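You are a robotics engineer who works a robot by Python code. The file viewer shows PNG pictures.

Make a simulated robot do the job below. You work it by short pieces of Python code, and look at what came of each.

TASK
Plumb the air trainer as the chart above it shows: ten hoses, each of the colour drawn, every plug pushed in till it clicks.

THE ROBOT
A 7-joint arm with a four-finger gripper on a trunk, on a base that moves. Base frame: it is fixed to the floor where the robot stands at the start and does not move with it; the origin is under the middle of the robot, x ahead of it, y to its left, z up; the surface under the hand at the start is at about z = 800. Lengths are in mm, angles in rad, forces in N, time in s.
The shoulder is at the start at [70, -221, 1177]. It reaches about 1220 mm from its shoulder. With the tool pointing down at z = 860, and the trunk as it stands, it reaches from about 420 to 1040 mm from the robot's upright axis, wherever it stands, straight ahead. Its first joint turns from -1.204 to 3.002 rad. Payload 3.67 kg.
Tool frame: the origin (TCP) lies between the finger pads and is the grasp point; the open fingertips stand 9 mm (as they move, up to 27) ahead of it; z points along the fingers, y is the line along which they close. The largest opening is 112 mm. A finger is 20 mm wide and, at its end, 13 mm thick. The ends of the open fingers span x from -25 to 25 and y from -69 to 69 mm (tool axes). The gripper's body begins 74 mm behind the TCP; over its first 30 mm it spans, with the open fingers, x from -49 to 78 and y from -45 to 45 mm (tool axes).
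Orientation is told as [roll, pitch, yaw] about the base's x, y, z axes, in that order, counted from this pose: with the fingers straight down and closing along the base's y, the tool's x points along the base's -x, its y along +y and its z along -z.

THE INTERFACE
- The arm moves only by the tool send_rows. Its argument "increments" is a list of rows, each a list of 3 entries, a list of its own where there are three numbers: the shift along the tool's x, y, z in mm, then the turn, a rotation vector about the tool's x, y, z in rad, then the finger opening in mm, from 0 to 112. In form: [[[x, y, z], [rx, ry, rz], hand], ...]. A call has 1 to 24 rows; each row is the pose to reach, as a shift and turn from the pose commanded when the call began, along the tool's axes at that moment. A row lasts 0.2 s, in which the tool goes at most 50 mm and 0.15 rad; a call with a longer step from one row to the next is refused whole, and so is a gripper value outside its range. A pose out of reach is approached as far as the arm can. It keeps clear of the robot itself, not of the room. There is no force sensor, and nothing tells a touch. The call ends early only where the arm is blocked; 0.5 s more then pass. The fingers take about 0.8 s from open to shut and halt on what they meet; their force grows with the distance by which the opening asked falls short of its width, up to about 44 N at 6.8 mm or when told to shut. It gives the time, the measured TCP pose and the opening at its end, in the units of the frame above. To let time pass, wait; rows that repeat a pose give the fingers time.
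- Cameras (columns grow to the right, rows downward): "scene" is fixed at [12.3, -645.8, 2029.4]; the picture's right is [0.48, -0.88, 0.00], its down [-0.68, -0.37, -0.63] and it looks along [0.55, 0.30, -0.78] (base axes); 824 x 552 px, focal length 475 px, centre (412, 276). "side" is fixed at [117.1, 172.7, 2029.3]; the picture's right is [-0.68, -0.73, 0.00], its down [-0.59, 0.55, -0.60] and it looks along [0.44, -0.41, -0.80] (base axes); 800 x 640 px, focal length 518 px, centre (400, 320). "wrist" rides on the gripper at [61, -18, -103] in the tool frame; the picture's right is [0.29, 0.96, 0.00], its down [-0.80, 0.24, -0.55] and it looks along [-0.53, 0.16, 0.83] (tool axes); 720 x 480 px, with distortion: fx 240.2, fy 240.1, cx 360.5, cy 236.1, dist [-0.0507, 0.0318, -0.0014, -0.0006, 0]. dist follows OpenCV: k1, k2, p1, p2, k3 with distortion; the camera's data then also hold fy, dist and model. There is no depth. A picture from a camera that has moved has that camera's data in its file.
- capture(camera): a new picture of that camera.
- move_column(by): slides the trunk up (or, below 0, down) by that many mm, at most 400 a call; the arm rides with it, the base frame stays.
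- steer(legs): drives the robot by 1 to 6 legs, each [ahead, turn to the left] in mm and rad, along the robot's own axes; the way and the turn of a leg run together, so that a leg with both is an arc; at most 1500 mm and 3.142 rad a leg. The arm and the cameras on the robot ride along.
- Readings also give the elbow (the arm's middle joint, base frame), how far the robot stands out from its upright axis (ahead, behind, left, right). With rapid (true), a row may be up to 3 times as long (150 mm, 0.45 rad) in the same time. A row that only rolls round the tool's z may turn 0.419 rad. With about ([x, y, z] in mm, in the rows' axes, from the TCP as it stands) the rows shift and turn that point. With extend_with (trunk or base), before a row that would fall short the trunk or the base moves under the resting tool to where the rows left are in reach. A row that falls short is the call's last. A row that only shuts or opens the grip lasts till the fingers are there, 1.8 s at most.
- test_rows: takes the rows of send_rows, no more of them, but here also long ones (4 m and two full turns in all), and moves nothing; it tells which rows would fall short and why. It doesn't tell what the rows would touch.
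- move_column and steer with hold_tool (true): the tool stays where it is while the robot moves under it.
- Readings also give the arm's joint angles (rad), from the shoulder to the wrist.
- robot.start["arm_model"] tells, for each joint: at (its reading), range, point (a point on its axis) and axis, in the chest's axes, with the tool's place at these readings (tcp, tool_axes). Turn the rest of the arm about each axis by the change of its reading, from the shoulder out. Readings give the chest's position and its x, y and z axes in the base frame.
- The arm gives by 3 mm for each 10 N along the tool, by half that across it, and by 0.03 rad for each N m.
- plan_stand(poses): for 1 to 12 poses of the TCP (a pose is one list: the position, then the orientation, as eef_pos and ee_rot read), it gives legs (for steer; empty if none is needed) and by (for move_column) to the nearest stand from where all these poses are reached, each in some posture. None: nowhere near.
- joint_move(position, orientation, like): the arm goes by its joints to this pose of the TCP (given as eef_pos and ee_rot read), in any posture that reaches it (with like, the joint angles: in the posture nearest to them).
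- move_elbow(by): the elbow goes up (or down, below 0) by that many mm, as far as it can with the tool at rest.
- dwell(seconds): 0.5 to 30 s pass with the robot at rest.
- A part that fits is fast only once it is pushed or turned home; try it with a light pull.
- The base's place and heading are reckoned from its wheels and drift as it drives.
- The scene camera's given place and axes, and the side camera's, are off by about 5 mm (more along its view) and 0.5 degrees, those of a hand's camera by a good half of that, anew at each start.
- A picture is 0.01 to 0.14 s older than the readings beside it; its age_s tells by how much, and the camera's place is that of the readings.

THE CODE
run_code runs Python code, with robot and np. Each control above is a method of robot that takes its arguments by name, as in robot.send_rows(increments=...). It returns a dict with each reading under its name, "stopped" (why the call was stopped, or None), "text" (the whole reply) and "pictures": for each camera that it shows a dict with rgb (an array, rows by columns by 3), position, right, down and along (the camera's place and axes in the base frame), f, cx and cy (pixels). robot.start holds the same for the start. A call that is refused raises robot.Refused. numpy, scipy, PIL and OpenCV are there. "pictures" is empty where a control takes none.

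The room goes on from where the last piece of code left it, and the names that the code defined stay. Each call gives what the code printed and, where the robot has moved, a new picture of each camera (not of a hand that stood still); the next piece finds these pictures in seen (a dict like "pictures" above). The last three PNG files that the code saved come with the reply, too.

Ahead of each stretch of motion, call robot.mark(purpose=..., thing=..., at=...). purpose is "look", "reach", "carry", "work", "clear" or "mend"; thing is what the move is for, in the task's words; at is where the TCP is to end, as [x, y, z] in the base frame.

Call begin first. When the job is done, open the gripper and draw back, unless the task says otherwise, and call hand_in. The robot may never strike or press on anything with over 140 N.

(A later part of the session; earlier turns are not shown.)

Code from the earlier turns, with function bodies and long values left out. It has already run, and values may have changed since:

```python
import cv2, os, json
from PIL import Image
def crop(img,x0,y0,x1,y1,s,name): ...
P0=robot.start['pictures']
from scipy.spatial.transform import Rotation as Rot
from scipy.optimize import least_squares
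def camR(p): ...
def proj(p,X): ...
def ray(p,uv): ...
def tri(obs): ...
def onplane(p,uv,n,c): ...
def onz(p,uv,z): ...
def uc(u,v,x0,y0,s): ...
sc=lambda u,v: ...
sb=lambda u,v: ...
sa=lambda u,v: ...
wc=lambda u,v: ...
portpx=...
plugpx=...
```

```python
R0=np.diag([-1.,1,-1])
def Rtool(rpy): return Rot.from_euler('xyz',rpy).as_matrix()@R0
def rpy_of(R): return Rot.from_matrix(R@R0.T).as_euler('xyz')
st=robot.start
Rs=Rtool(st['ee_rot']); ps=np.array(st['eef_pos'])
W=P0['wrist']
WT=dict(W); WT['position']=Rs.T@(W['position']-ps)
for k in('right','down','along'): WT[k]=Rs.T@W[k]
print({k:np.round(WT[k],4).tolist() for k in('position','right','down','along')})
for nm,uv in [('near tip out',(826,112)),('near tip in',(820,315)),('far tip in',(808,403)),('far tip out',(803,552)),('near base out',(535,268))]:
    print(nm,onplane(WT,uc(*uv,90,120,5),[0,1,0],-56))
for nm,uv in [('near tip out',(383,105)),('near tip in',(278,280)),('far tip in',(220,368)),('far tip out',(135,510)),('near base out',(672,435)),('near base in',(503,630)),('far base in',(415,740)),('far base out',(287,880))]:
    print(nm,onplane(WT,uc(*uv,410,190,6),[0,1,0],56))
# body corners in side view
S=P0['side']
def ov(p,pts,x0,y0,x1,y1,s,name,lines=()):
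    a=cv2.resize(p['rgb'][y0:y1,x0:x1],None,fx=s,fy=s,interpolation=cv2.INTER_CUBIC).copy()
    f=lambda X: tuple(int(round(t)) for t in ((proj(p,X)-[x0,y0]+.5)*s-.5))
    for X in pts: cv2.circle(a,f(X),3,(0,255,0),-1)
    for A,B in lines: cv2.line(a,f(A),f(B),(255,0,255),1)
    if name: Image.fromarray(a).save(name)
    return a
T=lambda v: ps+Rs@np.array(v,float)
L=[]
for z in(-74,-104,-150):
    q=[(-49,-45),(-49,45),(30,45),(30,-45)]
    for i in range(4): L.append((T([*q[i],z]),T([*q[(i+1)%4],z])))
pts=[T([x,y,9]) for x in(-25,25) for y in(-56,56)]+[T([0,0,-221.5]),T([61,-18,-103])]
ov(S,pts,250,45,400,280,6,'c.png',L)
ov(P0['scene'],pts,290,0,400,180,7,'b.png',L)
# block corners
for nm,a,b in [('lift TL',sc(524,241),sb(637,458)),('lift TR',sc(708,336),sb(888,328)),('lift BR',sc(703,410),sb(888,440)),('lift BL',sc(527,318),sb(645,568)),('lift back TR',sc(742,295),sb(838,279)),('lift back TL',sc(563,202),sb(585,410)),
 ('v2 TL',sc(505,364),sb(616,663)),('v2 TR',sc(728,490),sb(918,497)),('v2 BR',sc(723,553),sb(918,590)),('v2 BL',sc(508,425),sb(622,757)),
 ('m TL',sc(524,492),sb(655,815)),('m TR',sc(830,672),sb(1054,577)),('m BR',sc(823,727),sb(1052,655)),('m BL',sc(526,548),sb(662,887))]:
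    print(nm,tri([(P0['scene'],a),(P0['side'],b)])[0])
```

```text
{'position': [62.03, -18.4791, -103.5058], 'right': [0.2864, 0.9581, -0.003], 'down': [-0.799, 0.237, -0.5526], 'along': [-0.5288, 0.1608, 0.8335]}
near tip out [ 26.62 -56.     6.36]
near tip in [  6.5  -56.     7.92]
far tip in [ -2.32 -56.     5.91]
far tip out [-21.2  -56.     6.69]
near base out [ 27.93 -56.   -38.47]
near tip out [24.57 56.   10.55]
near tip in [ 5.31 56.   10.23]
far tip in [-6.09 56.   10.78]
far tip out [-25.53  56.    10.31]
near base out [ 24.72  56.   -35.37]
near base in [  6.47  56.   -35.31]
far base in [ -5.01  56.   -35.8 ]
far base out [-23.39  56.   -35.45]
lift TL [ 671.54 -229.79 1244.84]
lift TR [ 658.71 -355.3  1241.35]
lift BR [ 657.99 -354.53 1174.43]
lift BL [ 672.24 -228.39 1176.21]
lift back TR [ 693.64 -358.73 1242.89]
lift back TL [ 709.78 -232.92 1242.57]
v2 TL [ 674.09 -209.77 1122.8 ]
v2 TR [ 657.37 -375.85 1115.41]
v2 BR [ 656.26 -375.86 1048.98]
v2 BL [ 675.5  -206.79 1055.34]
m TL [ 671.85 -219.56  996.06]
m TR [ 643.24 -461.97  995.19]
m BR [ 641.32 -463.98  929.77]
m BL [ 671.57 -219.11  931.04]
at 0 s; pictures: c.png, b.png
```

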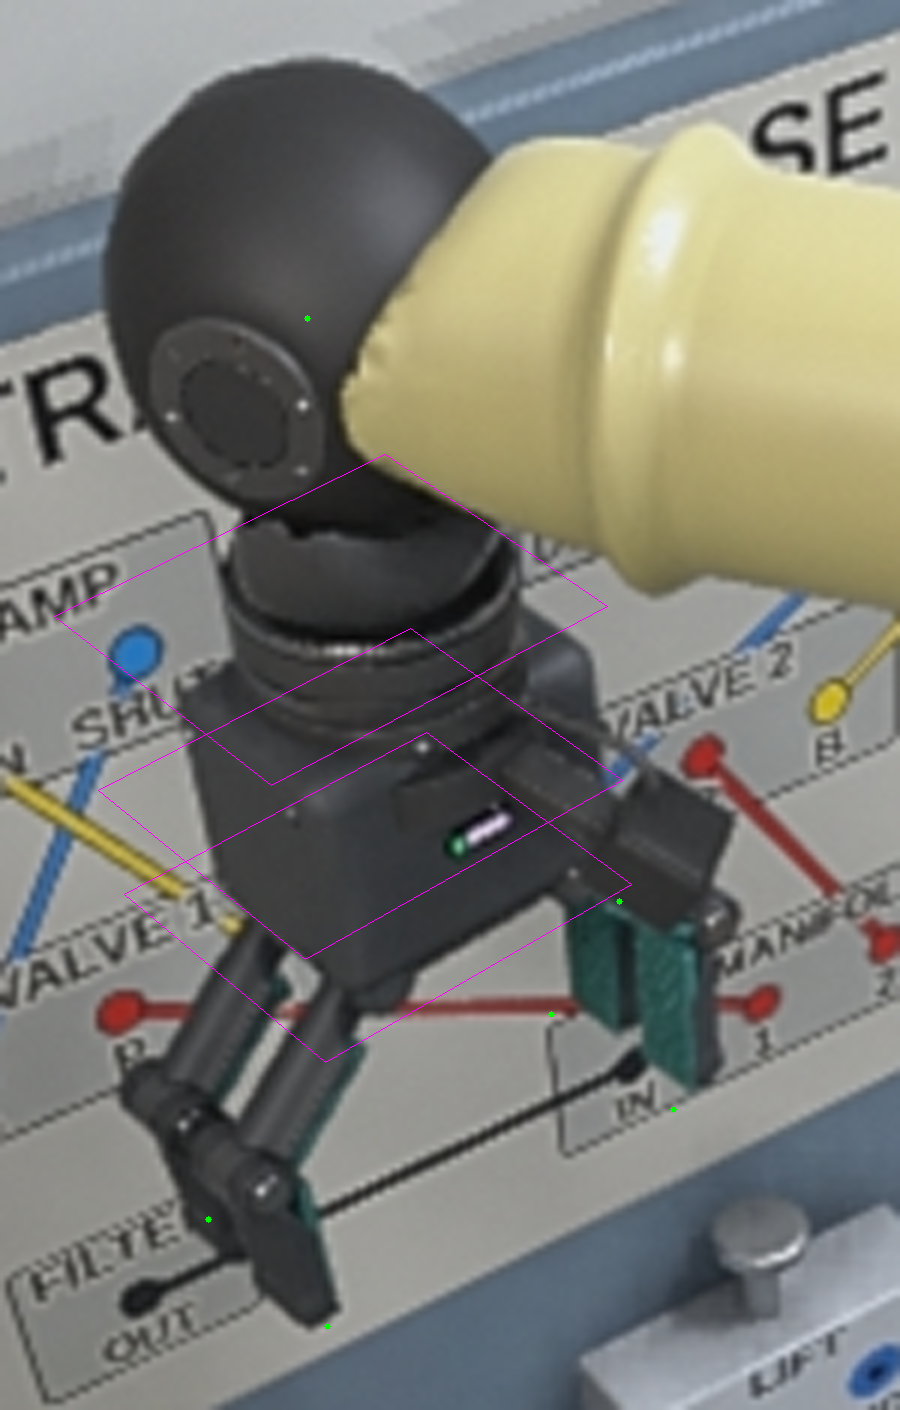

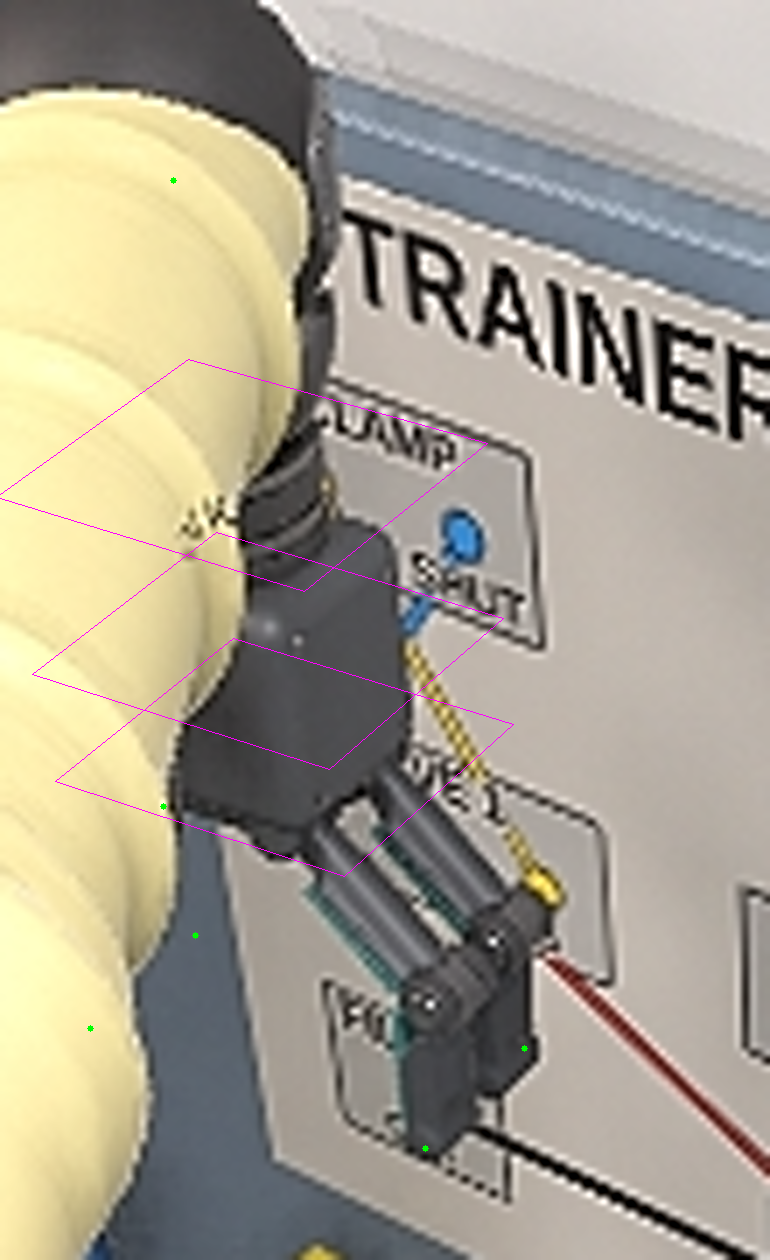

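```python
import copy
def adj(p,v):
    q=dict(p); R=Rot.from_rotvec(v[3:]).as_matrix()
    q['position']=np.array(p['position'])+v[:3]
    for k in('right','down','along'): q[k]=R@p[k]
    return q
wpx={'B1a':wc(1066,549),'B1b':wc(1036,520),'R1a':wc(1021,411),'R1b':wc(1048,357),'Y1a':wc(886,503),'Y1b':wc(940,443),'B2a':wc(851,186),'B2b':wc(848,99),'B3a':wc(131,115),
 'OPEN':wc(1102,806),'SHUT':wc(965,743),'DOWN':wc(577,581),'UP':wc(404,503),'1A':wc(1101,722),'1P':wc(1012,683),'1B':wc(915,640),'OUT':wc(1024,634),'2A':wc(698,541),'2B':wc(478,441),'IN':wc(717,492),'M2':wc(520,399),'3A':wc(207,318),'3P':wc(57,250)}
names=list(portpx)+list(plugpx)
allpx={**portpx,**plugpx}
X0=np.array([tri([(P0['scene'],allpx[k][0]),(P0['side'],allpx[k][1])])[0] for k in names])
def res(v):
    c1=adj(P0['scene'],v[:6]);c2=adj(P0['side'],v[6:12]);c3=adj(P0['wrist'],v[12:18])
    zt=v[18]; X=v[19:].reshape(-1,3); r=[]
    for i,k in enumerate(names):
        r+=list((proj(c1,X[i])-allpx[k][0])/.4)+list((proj(c2,X[i])-allpx[k][1])/.4)
        if k in wpx: r+=list((proj(c3,X[i])-wpx[k])/.5)
        if k in plugpx: r.append((X[i,2]-zt)/1.)
    for j,s in((0,1),(6,1),(12,.55)):
        r+=list(v[j:j+3]/(4*s))+list(v[j+3:j+6]/(.006*s))
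    return np.array(r)
s=least_squares(res,np.r_[np.zeros(18),815,X0.ravel()],loss='soft_l1')
v=s.x; print(v[:3],v[3:6]*57.3,v[6:9],v[9:12]*57.3,v[12:15],v[15:18]*57.3,v[18],np.sqrt(np.mean(s.fun**2)))
vS,vD=v[:6].copy(),v[6:12].copy()
XX=dict(zip(names,v[19:].reshape(-1,3)))
for k in names: print(k,XX[k])
def topview(p,z,xr=(300,800),yr=(-760,160),s=1.6):
    ys=np.arange(yr[1],yr[0],-1/s); xs=np.arange(xr[1],xr[0],-1/s)
    Y,Xg=np.meshgrid(ys,xs); uv=proj(p,np.stack([Xg.ravel(),Y.ravel(),np.full(Y.size,z)],1))
    a=cv2.remap(p['rgb'],uv[:,0].reshape(Y.shape).astype('f4'),uv[:,1].reshape(Y.shape).astype('f4'),cv2.INTER_CUBIC)
    st_=50 if s<3 else 10
    for y in range(int(np.ceil(yr[0]/st_))*st_,int(yr[1]),st_):
        u=int((yr[1]-y)*s); cv2.line(a,(u,0),(u,8),(255,255,255),1)
        if s<3 or y%20==0: cv2.putText(a,str(y),(u-16,22),0,.4,(255,255,255),1)
    for x in range(int(np.ceil(xr[0]/st_))*st_,int(xr[1]),st_):
        u=int((xr[1]-x)*s); cv2.line(a,(0,u),(8,u),(255,255,255),1)
        if s<3 or x%20==0: cv2.putText(a,str(x),(10,u+4),0,.4,(255,255,255),1)
    return a
Image.fromarray(topview(adj(P0['scene'],vS),v[18]-3)).save('a.png')
Image.fromarray(topview(adj(P0['side'],vD),v[18]-3)).save('b.png')
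Image.fromarray(topview(adj(P0['wrist'],v[12:18]),v[18]-3)).save('c.png')
```

```text
[ 2.2  -0.01 -2.62] [-0.35 -0.14 -0.17] [-3.19  3.29  0.13] [ 0.13  0.02 -0.01] [ 0.17 -0.82  0.65] [-0.48  0.25  0.03] 798.7546101623635 0.45531880816433984
OPEN [ 707.79  -31.59 1194.85]
SHUT [ 697.77  -97.7  1196.76]
1A [ 710.18  -10.08 1069.87]
1P [ 703.76  -64.95 1069.04]
1B [ 696.97 -120.23 1068.  ]
OUT [707.12 -45.38 940.64]
DOWN [ 678.12 -261.33 1194.77]
UP [ 668.62 -326.55 1195.78]
2A [ 680.59 -239.5  1069.25]
2P [ 674.16 -294.68 1067.37]
2B [ 666.51 -349.38 1068.  ]
IN [ 679.92 -254.74  940.97]
M1 [ 672.43 -314.48  939.84]
M2 [ 663.78 -374.62  940.92]
M3 [ 656.63 -435.3   940.03]
LEFT [ 647.84 -490.48 1194.57]
RIGHT [ 639.36 -557.37 1194.37]
3A [ 651.35 -469.65 1066.94]
3P [ 644.16 -525.26 1067.94]
3B [ 637.05 -579.58 1067.21]
Ka [713.35  75.09 798.35]
Kb [709.85  54.02 798.89]
B1a [669.57 -13.52 798.95]
B1b [656.16 -42.08 798.65]
R1a [590.76 -77.54 798.81]
R1b [553.37 -70.79 798.72]
Y1a [ 677.77 -153.2   799.  ]
Y1b [ 626.86 -126.48  799.14]
B2a [ 500.69 -225.89  798.87]
B2b [ 460.31 -238.51  798.87]
Y2a [ 440.15 -354.51  799.03]
Y2b [ 450.89 -383.25  798.71]
Y3a [ 416.06 -434.36  798.59]
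Y3b [ 408.92 -473.85  798.85]
R2a [ 476.78 -651.78  798.97]
R2b [ 460.79 -646.38  798.53]
R3a [ 363.53 -605.06  798.51]
R3b [ 376.77 -633.86  798.48]
B3a [ 601.89 -662.19  798.76]
B3b [ 534.73 -683.71  798.39]
at 0 s; pictures: a.png, b.png, c.png
```

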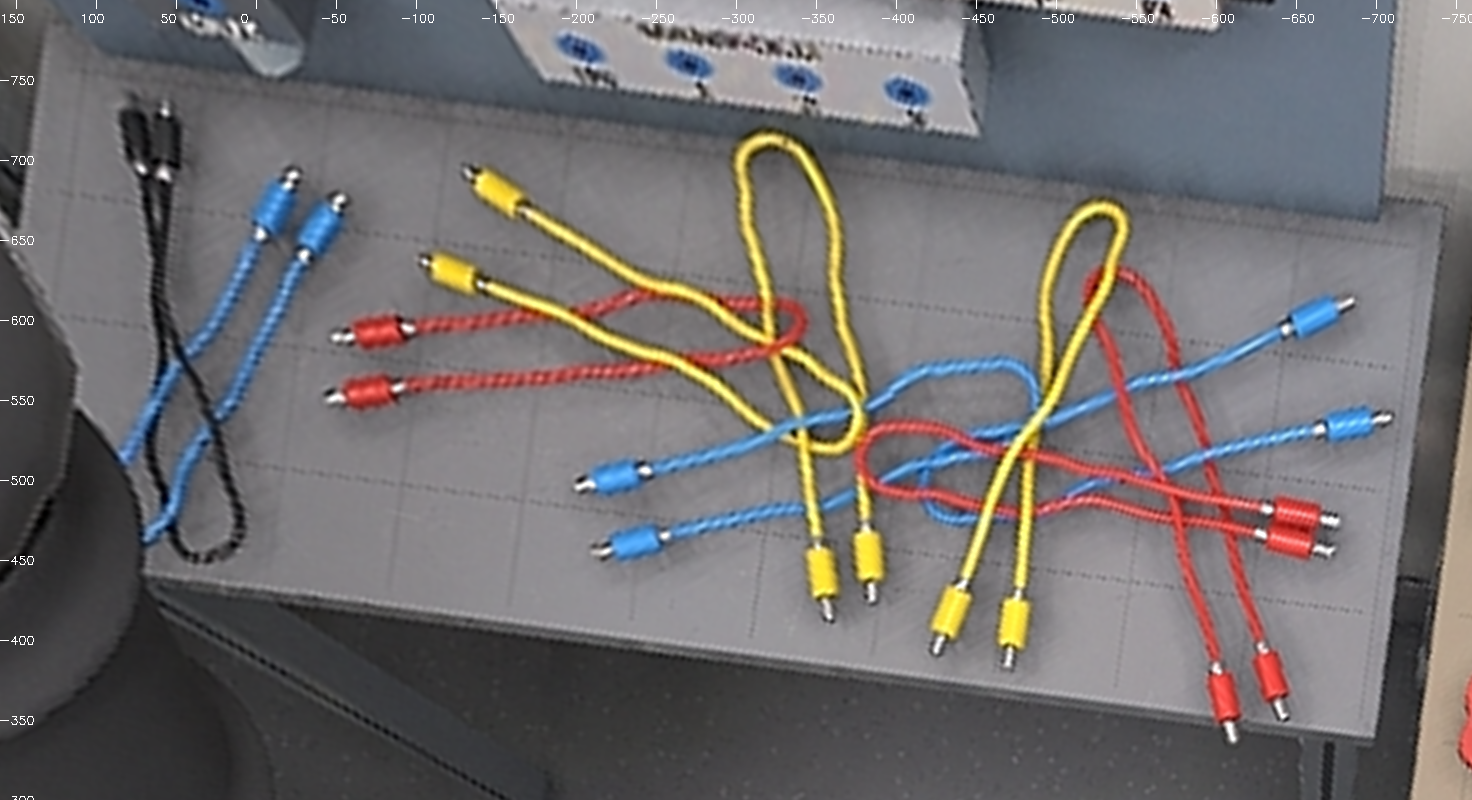

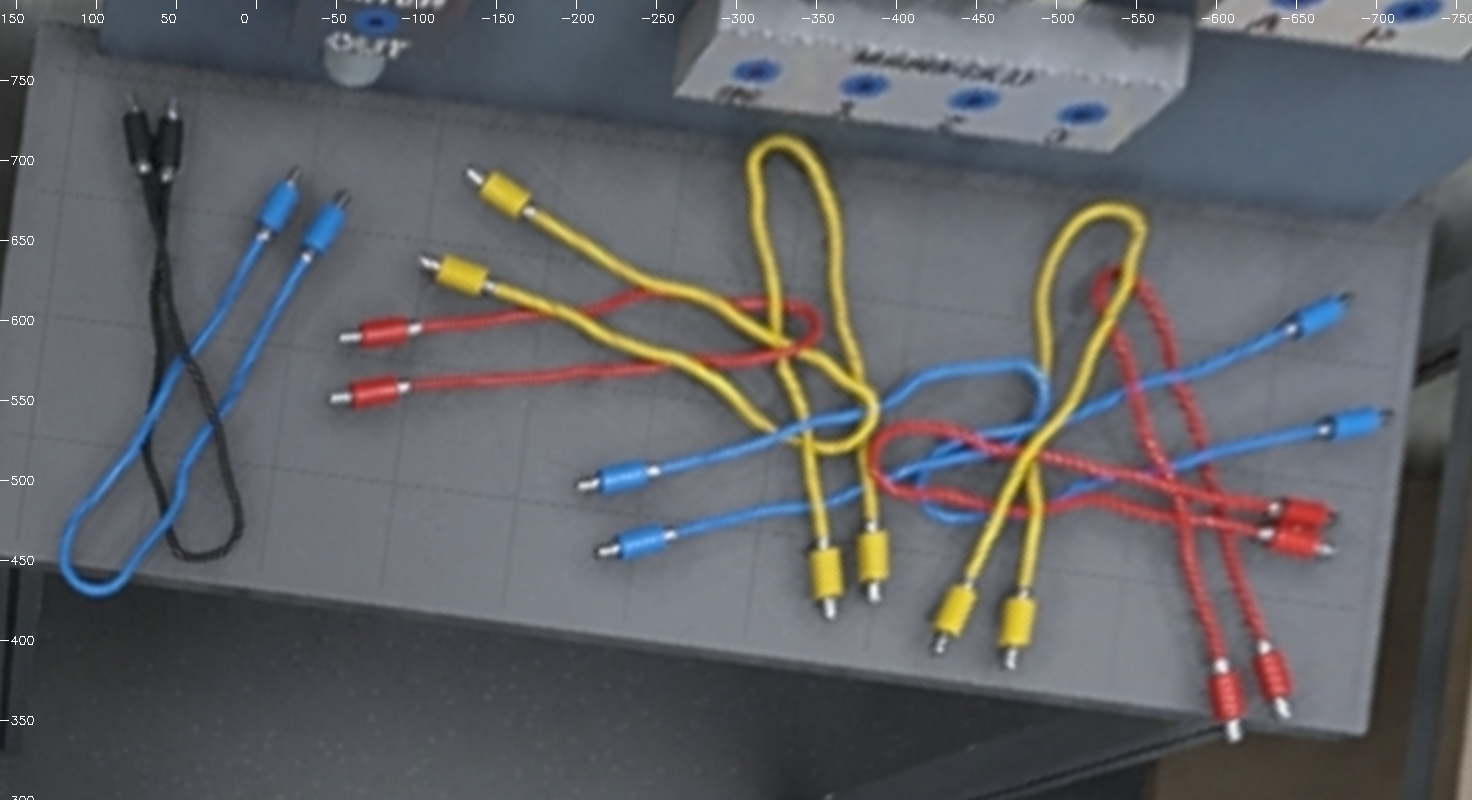

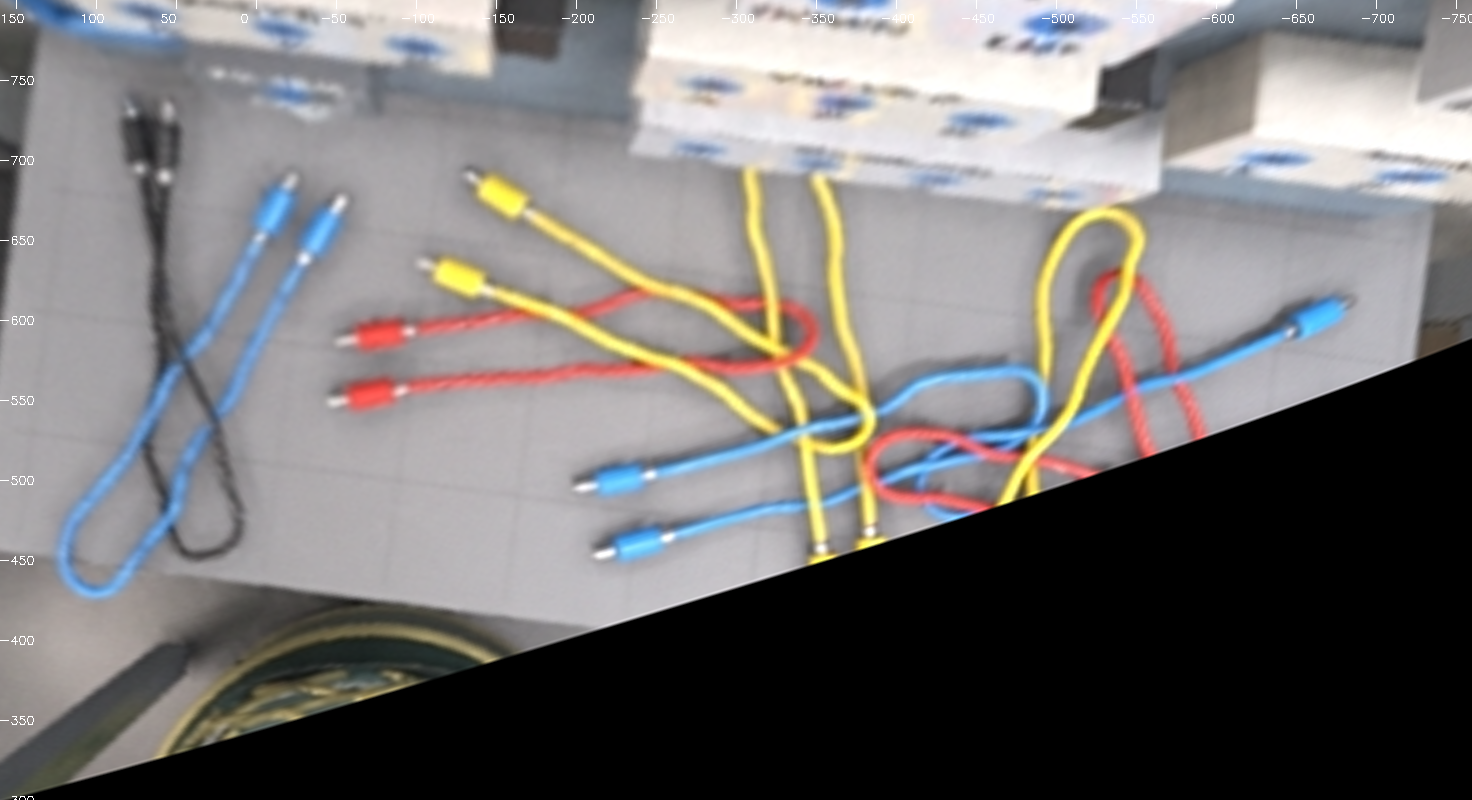

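```python
from scipy.spatial.transform import Slerp
D=np.pi/180
def RT(yaw,tilt=0,roll=0):
    # yaw: heading of the plug; tilt>0: hand leans back over the hose; roll>0 about the plug's axis
    return Rot.from_euler('z',yaw).as_matrix()@Rot.from_euler('x',roll).as_matrix()@Rot.from_euler('y',-tilt).as_matrix()@R0
class St: pass
C=St(); C.p=np.array([621.0,-136.2,1474.7]); C.R=R0.copy(); C.g=112.; C.last=robot.start
LOG=[]
def rows_of(poses):
    out=[]
    for p,R,g in poses:
        out.append([list(map(float,C.R.T@(p-C.p))),list(map(float,Rot.from_matrix(C.R.T@R).as_rotvec())),float(g)])
    return out
def path(wps,v=200.,w=.62,blend=40.,nmin=2,ramp=2.0):
    # wps: list of (p,R,g); rounded corners, eased start and end
    P=[(C.p,C.R,C.g)]+[(np.array(p,float),R,g) for p,R,g in wps]
    rv=[Rot.from_matrix(P[i][1].T@P[i+1][1]).magnitude() for i in range(len(P)-1)]
    dt=np.array([max(np.linalg.norm(P[i+1][0]-P[i][0])/v,rv[i]/w,1e-3) for i in range(len(P)-1)])
    T=np.r_[0,np.cumsum(dt)]
    sl=Slerp(T,Rot.from_matrix([q[1] for q in P])); PP=np.array([q[0] for q in P]); G=[q[2] for q in P]
    lin=lambda t: np.array([np.interp(t,T,PP[:,k]) for k in range(3)])
    def pos(t):
        for i in range(1,len(P)-1):
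            b=min(blend/v,dt[i-1]*.5,dt[i]*.5)
            if abs(t-T[i])<b:
                u=(t-T[i]+b)/(2*b); return (1-u)**2*lin(T[i]-b)+2*u*(1-u)*PP[i]+u*u*lin(T[i]+b)
        return lin(t)
    n=max(nmin,int(np.ceil(T[-1]/.2+ramp*.7)))
    k=np.arange(n)+.5; sp=np.minimum(1,np.minimum(k,n-k)/ramp+.15); ts=np.minimum(np.cumsum(sp)/sp.sum()*T[-1],T[-1])
    return [(pos(t),sl(t).as_matrix(),float(np.interp(t,T,G))) for t in ts]
def meas(r=None):
    r=r or C.last; return np.array(r['eef_pos']),Rtool(r['ee_rot'])
def run(poses,quiet=False,**kw):
    while poses:
        ch,poses=poses[:24],poses[24:]
        r=robot.send_rows(increments=rows_of(ch),**kw); C.last=r
        C.p,C.R,C.g=ch[-1][0].copy(),ch[-1][1].copy(),ch[-1][2]
        p,R=meas(r); e=p-C.p; er=Rot.from_matrix(R@C.R.T).as_rotvec()
        if not quiet or r['stopped']: print('t',r['time'],'pos',p,'err',e,'rot err deg',er/D,'gap',r['finger_gap'],'stopped',r['stopped'],'q',r['joint angles'],'elbow',r['elbow'])
        if r['stopped'] or np.linalg.norm(e)>15:
            print(r['text']); raise RuntimeError('stopped')
    return r
def test(poses):
    r=robot.test_rows(increments=rows_of(poses[:24])); print(r['text'])
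SH=[]
def shot():
    r=robot.capture(camera='wrist'); p=r['pictures']['wrist']; SH.append(dict(pic=p,r={k:v for k,v in r.items() if k!='pictures'},cp=C.p.copy(),cR=C.R.copy(),g=C.g,last={k:v for k,v in C.last.items() if k!='pictures'})); return p
ps_=path([((560,-130,1300),RT(15*D,3*D),70),((545,-120,1090),RT(40*D,6*D),32)])
print(len(ps_)); test(ps_+path([((585,-100,900),RT(95*D,6*D),32)])[-1:])
```

```text
12
every row is in reach
at 0 s; pictures: scene, wrist, side
```

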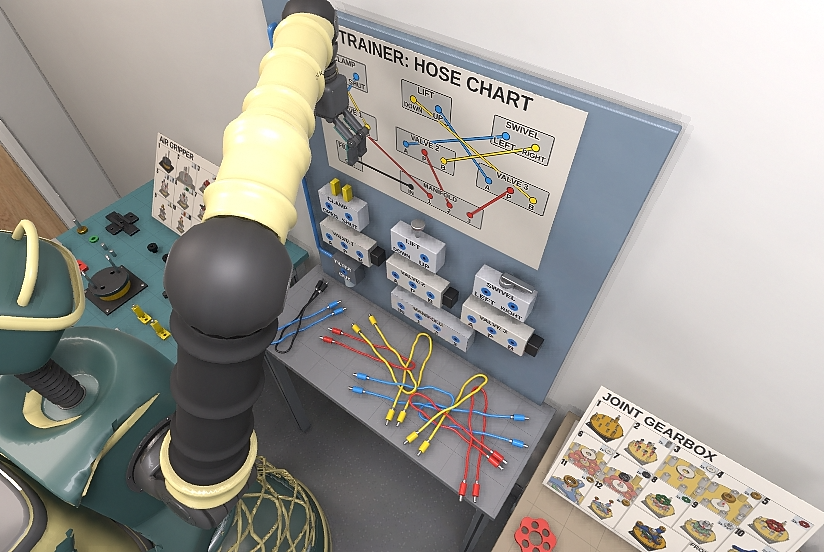

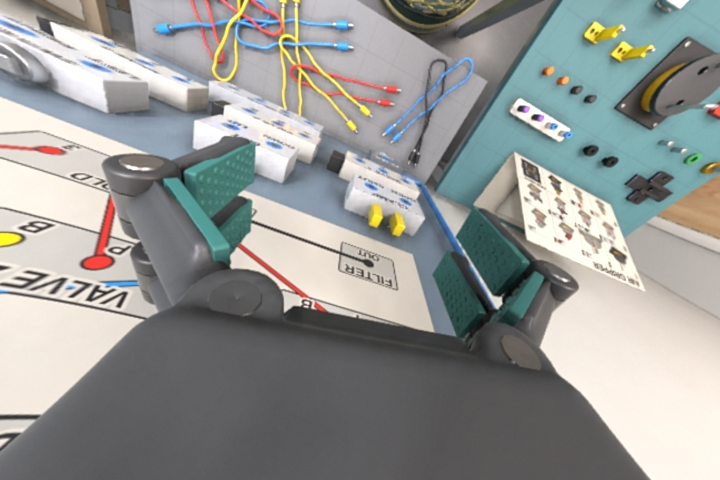

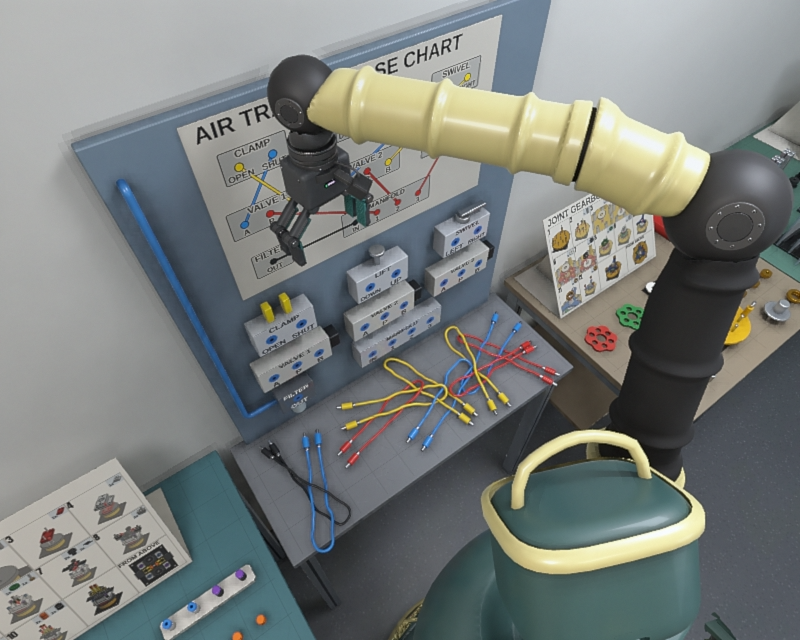

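```python
shot()
robot.mark(purpose='reach',thing='red hose plug',at=[588,-102,827])
run(path([((590,-130,1240),RT(12*D,4*D),80)])); shot()
run(path([((580,-118,1040),RT(50*D,6*D),32)])); shot()
for i,n in((1,'a.png'),(2,'b.png')): crop(SH[i]['pic']['rgb'],0,0,720,400,2,n)
for s_ in SH:
    p,R=meas(s_['r']); W=s_['pic']
    print(s_['r']['eef_pos'],s_['r']['ee_rot'],s_['last']['eef_pos'],s_['last']['ee_rot'], R.T@(W['position']-p), (R.T@W['right']*1000), (R.T@W['along']*1000))
```

```text
t 2.6 pos [ 592.6 -132.4 1241.5] err [ 2.6 -2.4  1.5] rot err deg [ 0.07 -0.05  0.04] gap 79.9 stopped None q [2.717, 0.606, 0.778, 2.037, -0.803, -1.239, 0.735] elbow [276.2, -493.9, 1569.0]
t 4.5 pos [ 580.4 -119.4 1038.7] err [ 0.4 -1.4 -1.3] rot err deg [ 0.1  -0.08 -0.1 ] gap 31.8 stopped None q [2.429, 0.651, 0.754, 2.227, -1.161, -0.951, 0.325] elbow [371.3, -517.5, 1486.5]
Traceback (most recent call last):
  File "code8", line 8, in <module>
    p,R=meas(s_['r']); W=s_['pic']
        ~~~~^^^^^^^^^
  File "code7", line 33, in meas
    r=r or C.last; return np.array(r['eef_pos']),Rtool(r['ee_rot'])
                                   ~^^^^^^^^^^^
KeyError: 'eef_pos'
at 4 s; pictures: scene, wrist, side, a.png, b.png
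```

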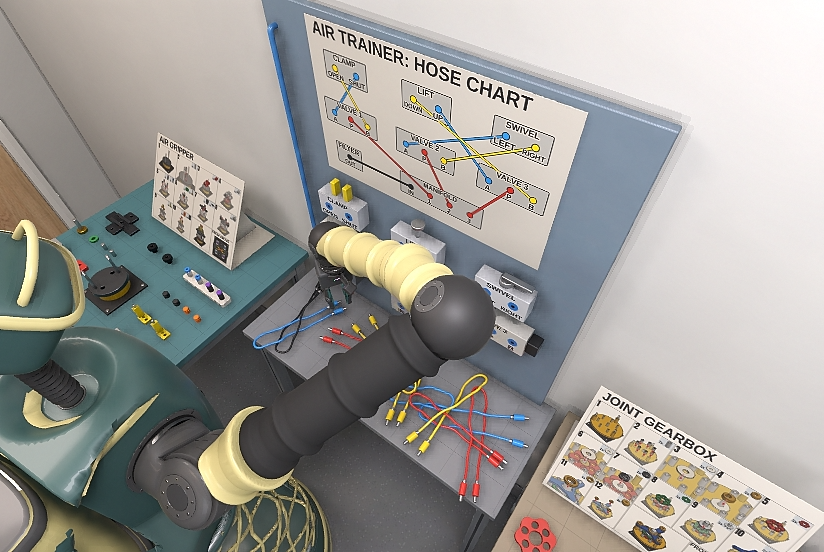

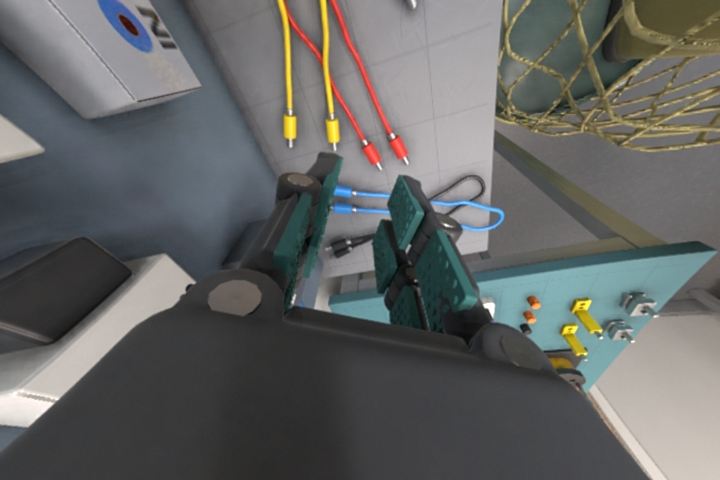

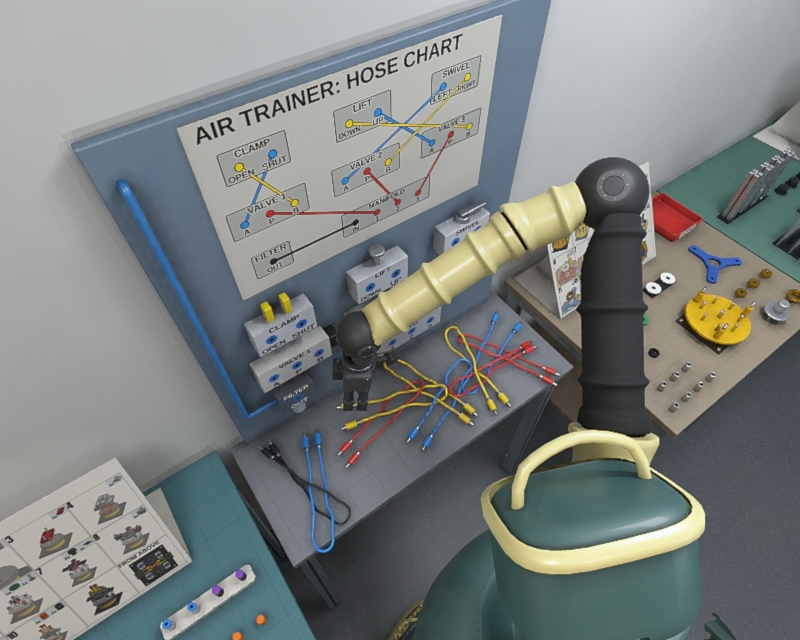

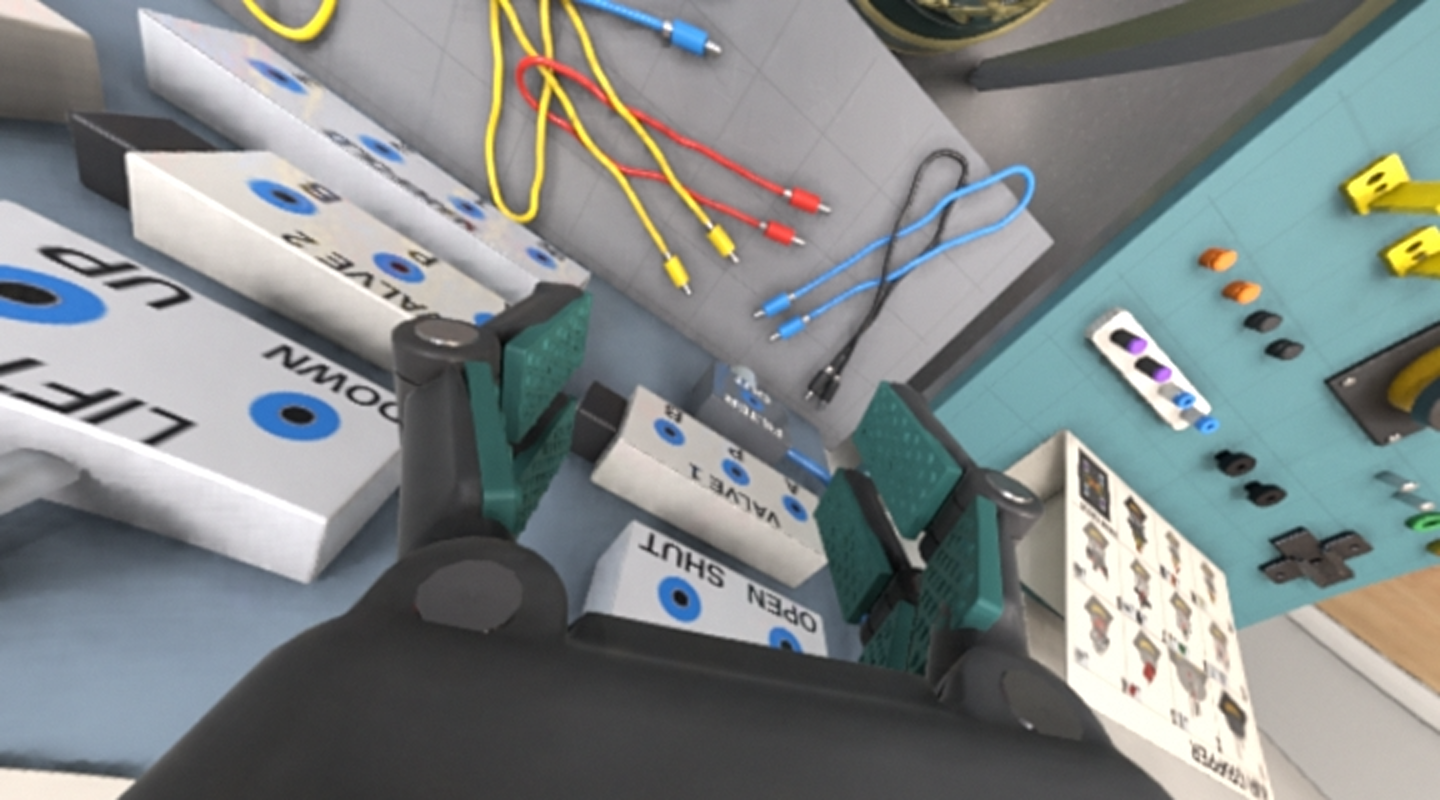

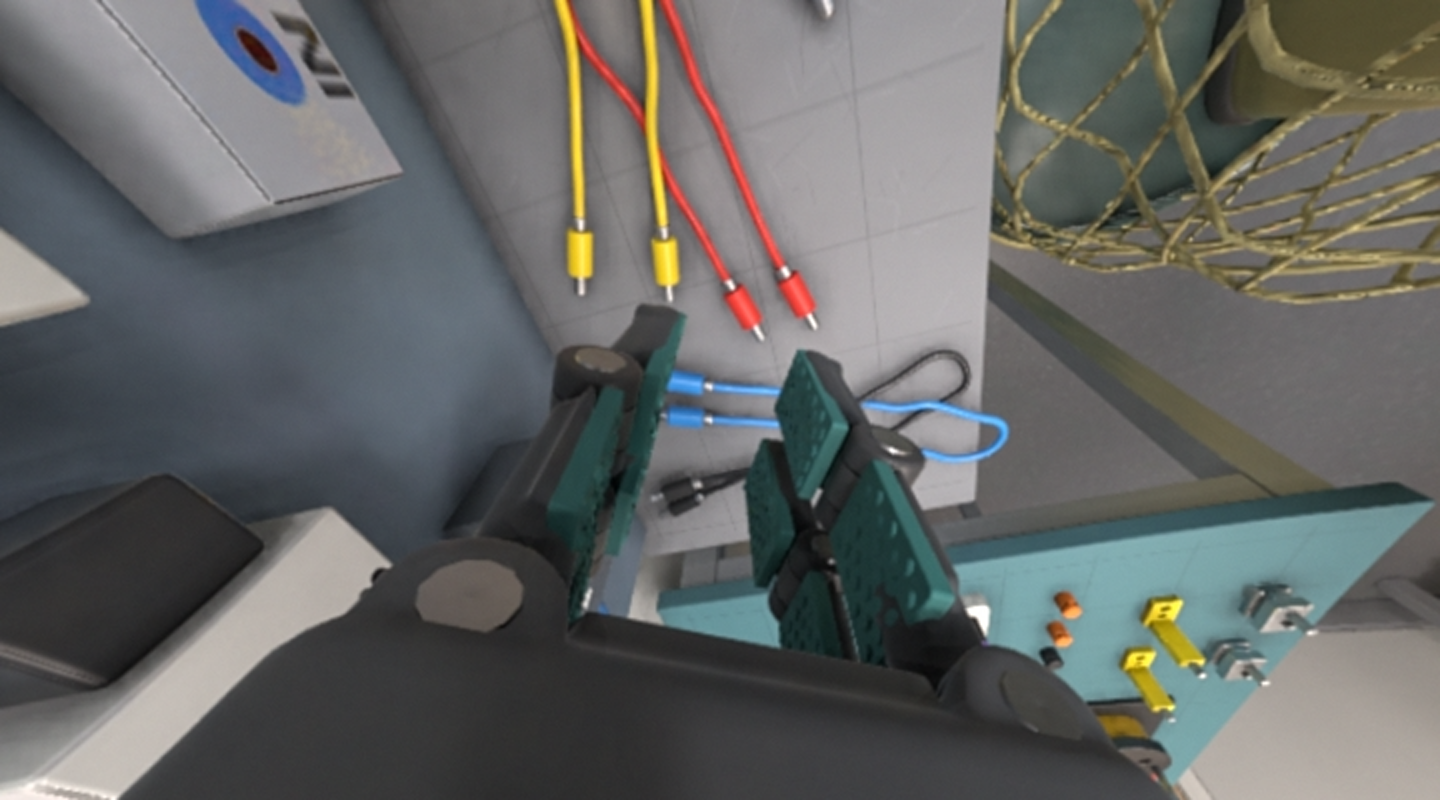

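```python
print(SH[-1]['r'])
for s_ in SH:
    p,R=meas(s_['last']); W=s_['pic']
    print(s_['last']['eef_pos'],s_['last']['ee_rot'],W['position'], R.T@(W['position']-p), (R.T@W['right']*1000), (R.T@W['along']*1000),W['age_s'])
print(seen['wrist']['position'],seen['wrist']['right']*1000,SH[-1]['pic']['right']*1000)
p_,R_=meas(); T=lambda v: p_+R_@np.array(v,float)
L=[]
for z in(-74,-104):
    q=[(-49,-45),(-49,45),(30,45),(30,-45)]
    for i in range(4): L.append((T([*q[i],z]),T([*q[(i+1)%4],z])))
pts=[T([x,y,26]) for x in(-25,25) for y in(-16,16)]+[T([0,0,-221.5]),T([61,-18,-103])]
a=ov(seen['side'],[],310,295,410,425,7,None); b=ov(seen['side'],pts,310,295,410,425,7,None,L)
Image.fromarray(np.hstack([a,b])).save('a.png')
a=ov(seen['scene'],[],295,210,375,320,8,None); b=ov(seen['scene'],pts,295,210,375,320,8,None,L)
Image.fromarray(np.hstack([a,b])).save('b.png')
crop(seen['wrist']['rgb'],260,100,480,340,5,'c.png')
```

```text
{'stopped': None, 'text': 'taken', 'taken': ''}
[621.1, -136.3, 1474.8] [-0.001, -0.002, 0.002] [ 558.9 -154.8 1578.2] [  62.03  -18.48 -103.51] [286.38 958.07  -3.03] [-528.75  160.77  833.5 ] 0.035
[592.6, -132.4, 1241.5] [0.001, -0.071, 0.21] [ 527.9 -164.3 1340.4] [  62.74  -17.61 -103.63] [287.88 957.72  -0.57] [-531.1   160.07  832.03] 0.022
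[580.4, -119.4, 1038.7] [0.0, -0.107, 0.871] [ 547.2 -188.7 1135.3] [  63.65  -19.24 -103.99] [289.43 957.23   1.5 ] [-530.05  158.99  832.87] 0.047
[ 547.2 -188.7 1135.3] [-917.5  396.5  -32.4] [-917.5  396.5  -32.4]
at 4 s; pictures: a.png, b.png, c.png
```

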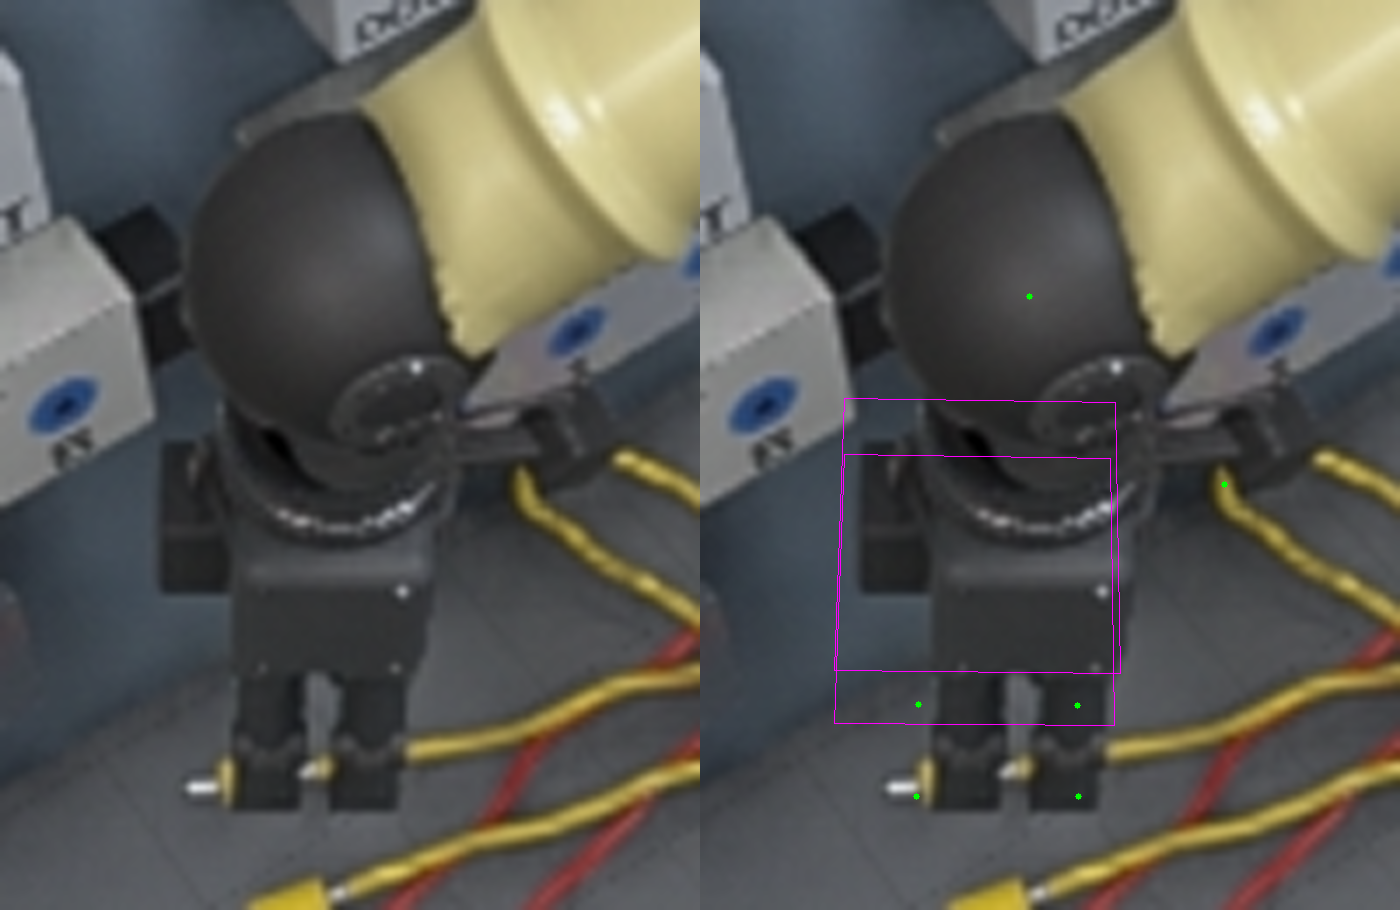

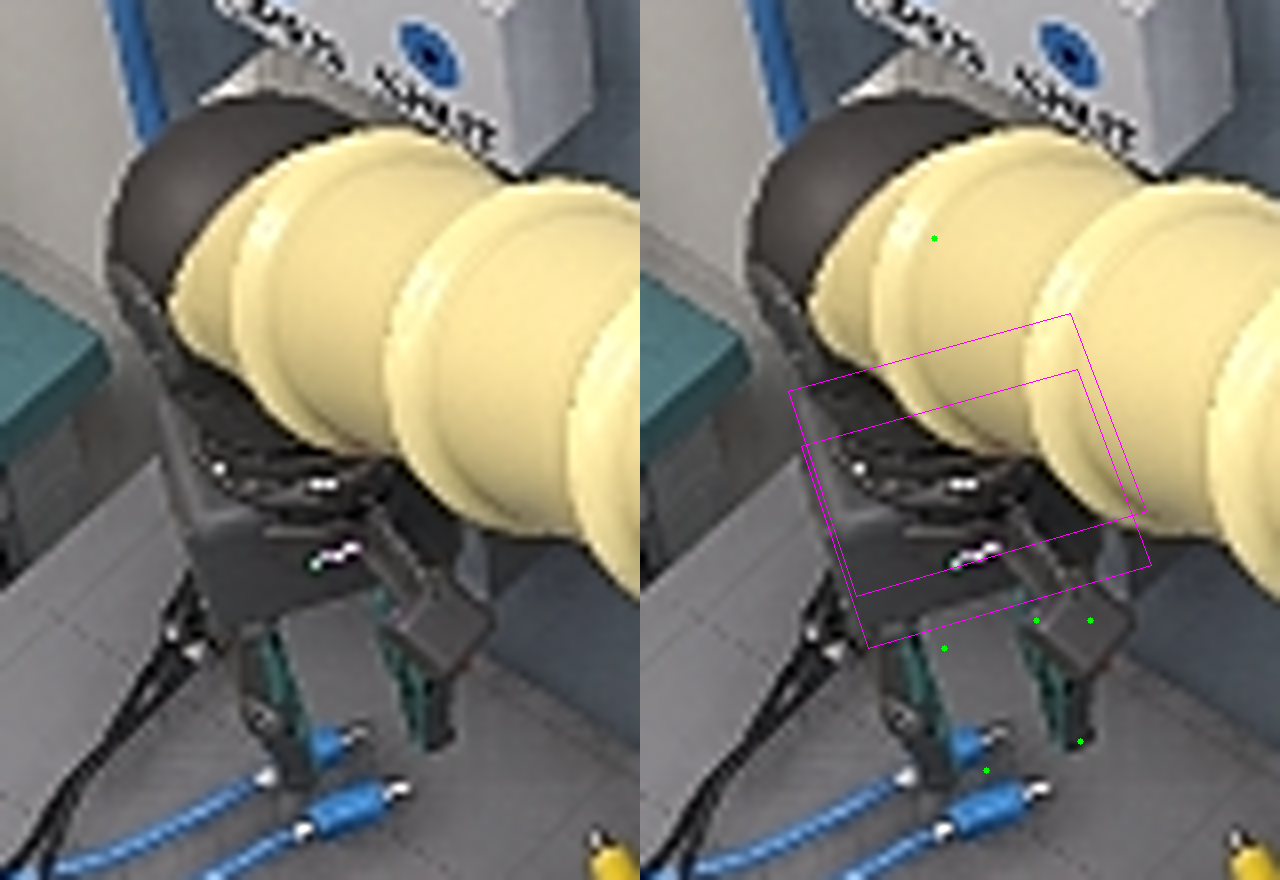

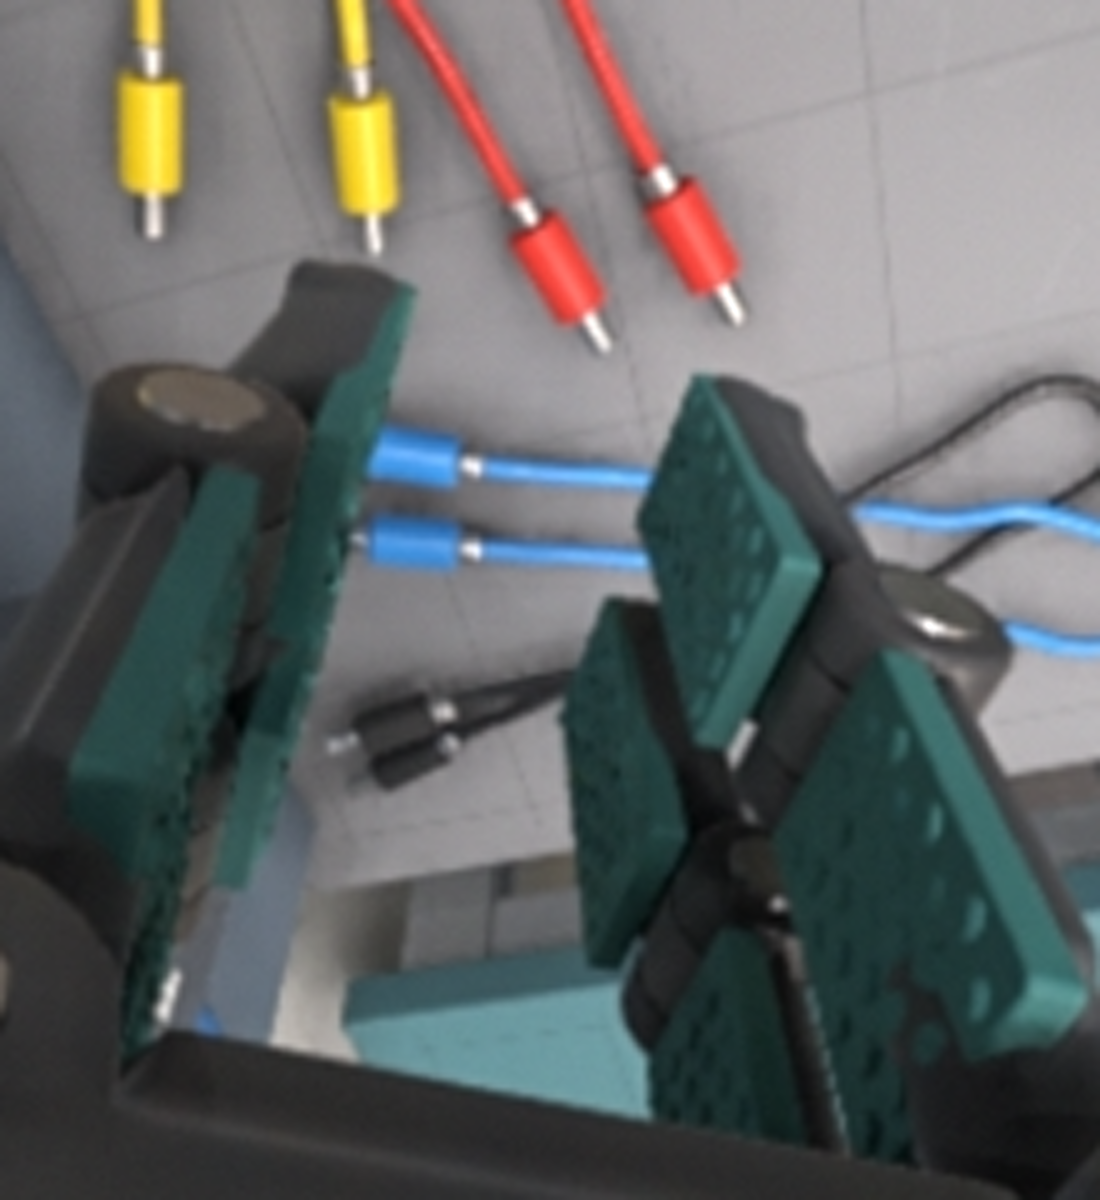

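```python
AM=robot.start['arm_model']
def fk(q,chest=None,full=False):
    Tm=np.eye(4); pts=[]
    for i in range(7):
        a=np.array(AM['axis'][i]);a/=np.linalg.norm(a); pt=np.array(AM['point'][i])
        pts.append((Tm@np.r_[pt,1])[:3])
        Ri=Rot.from_rotvec(a*(q[i]-AM['at'][i])).as_matrix(); Ti=np.eye(4);Ti[:3,:3]=Ri;Ti[:3,3]=pt-Ri@pt
        Tm=Tm@Ti
    p=(Tm@np.r_[AM['tcp'],1])[:3]; R=Tm[:3,:3]@np.array(AM['tool_axes']).T
    if chest is not None:
        c,A=np.array(chest[0]),np.array(chest[1]).T
        p=c+A@p;R=A@R;pts=[c+A@x for x in pts]
    return (p,R,pts) if full else (p,R)
for s_ in SH:
    l=s_['last']; W=s_['pic']
    pf,Rf=fk(l['joint angles'],(l['chest position'],l['chest axes']))
    print('cmd',s_['cp'],'read',l['eef_pos'],'fk',pf,'chest',l['chest position'],l['chest axes'][0],l['robot x, y, heading'])
    for nm,(p,R) in dict(cmd=(s_['cp'],s_['cR']),fk=(pf,Rf),read=meas(l)).items():
        print('   ',nm,R.T@(W['position']-p),(R.T@W['right']*1000),(R.T@W['along']*1000))
```

```text
cmd [ 621.  -136.2 1474.7] read [621.1, -136.3, 1474.8] fk [ 621.1  -136.95 1474.81] chest [-0.4, -0.7, 1176.8] [1.0, 0.0, -0.0001] [2.5, 0.3, -0.002]
    cmd [  62.1  -18.6 -103.5] [288.3 957.5  -1.5] [-530.1  161.   832.6]
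    fk [  62.09  -17.78 -103.47] [288.66 957.39  -0.93] [-529.2   160.45  833.28]
    read [  62.03  -18.48 -103.51] [286.38 958.07  -3.03] [-528.75  160.77  833.5 ]
cmd [ 590. -130. 1240.] read [592.6, -132.4, 1241.5] fk [ 591.58 -131.92 1242.23] chest [0.1, -0.6, 1176.6] [1.0, 0.0, -0.0001] [2.5, 0.3, -0.002]
    cmd [  60.71  -20.64 -104.89] [288.42 957.56  -1.22] [-532.    161.23  831.24]
    fk [  61.81  -18.18 -102.91] [287.87 957.73   0.2 ] [-530.47  159.2   832.6 ]
    read [  62.74  -17.61 -103.63] [287.88 957.72  -0.57] [-531.1   160.07  832.03]
cmd [ 580. -118. 1040.] read [580.4, -119.4, 1038.7] fk [ 579.77 -119.74 1039.45] chest [0.0, -0.4, 1176.8] [1.0, -0.0001, 0.0] [2.5, 0.3, -0.002]
    cmd [  64.87  -20.32 -102.64] [287.84 957.71   2.33] [-532.21  157.96  831.69]
    fk [  63.17  -19.55 -103.11] [288.52 957.51   0.63] [-530.86  159.44  832.27]
    read [  63.65  -19.24 -103.99] [289.43 957.23   1.5 ] [-530.05  158.99  832.87]
at 4 s; pictures: none, as the robot has not moved
```

```python
crop(SH[1]['pic']['rgb'],220,0,420,150,7,'a.png')
crop(SH[1]['pic']['rgb'],370,60,530,215,7,'b.png')
crop(P0['scene']['rgb'],385,330,535,480,8,'c.png')
```

```text
at 4 s; pictures: a.png, b.png, c.png
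```

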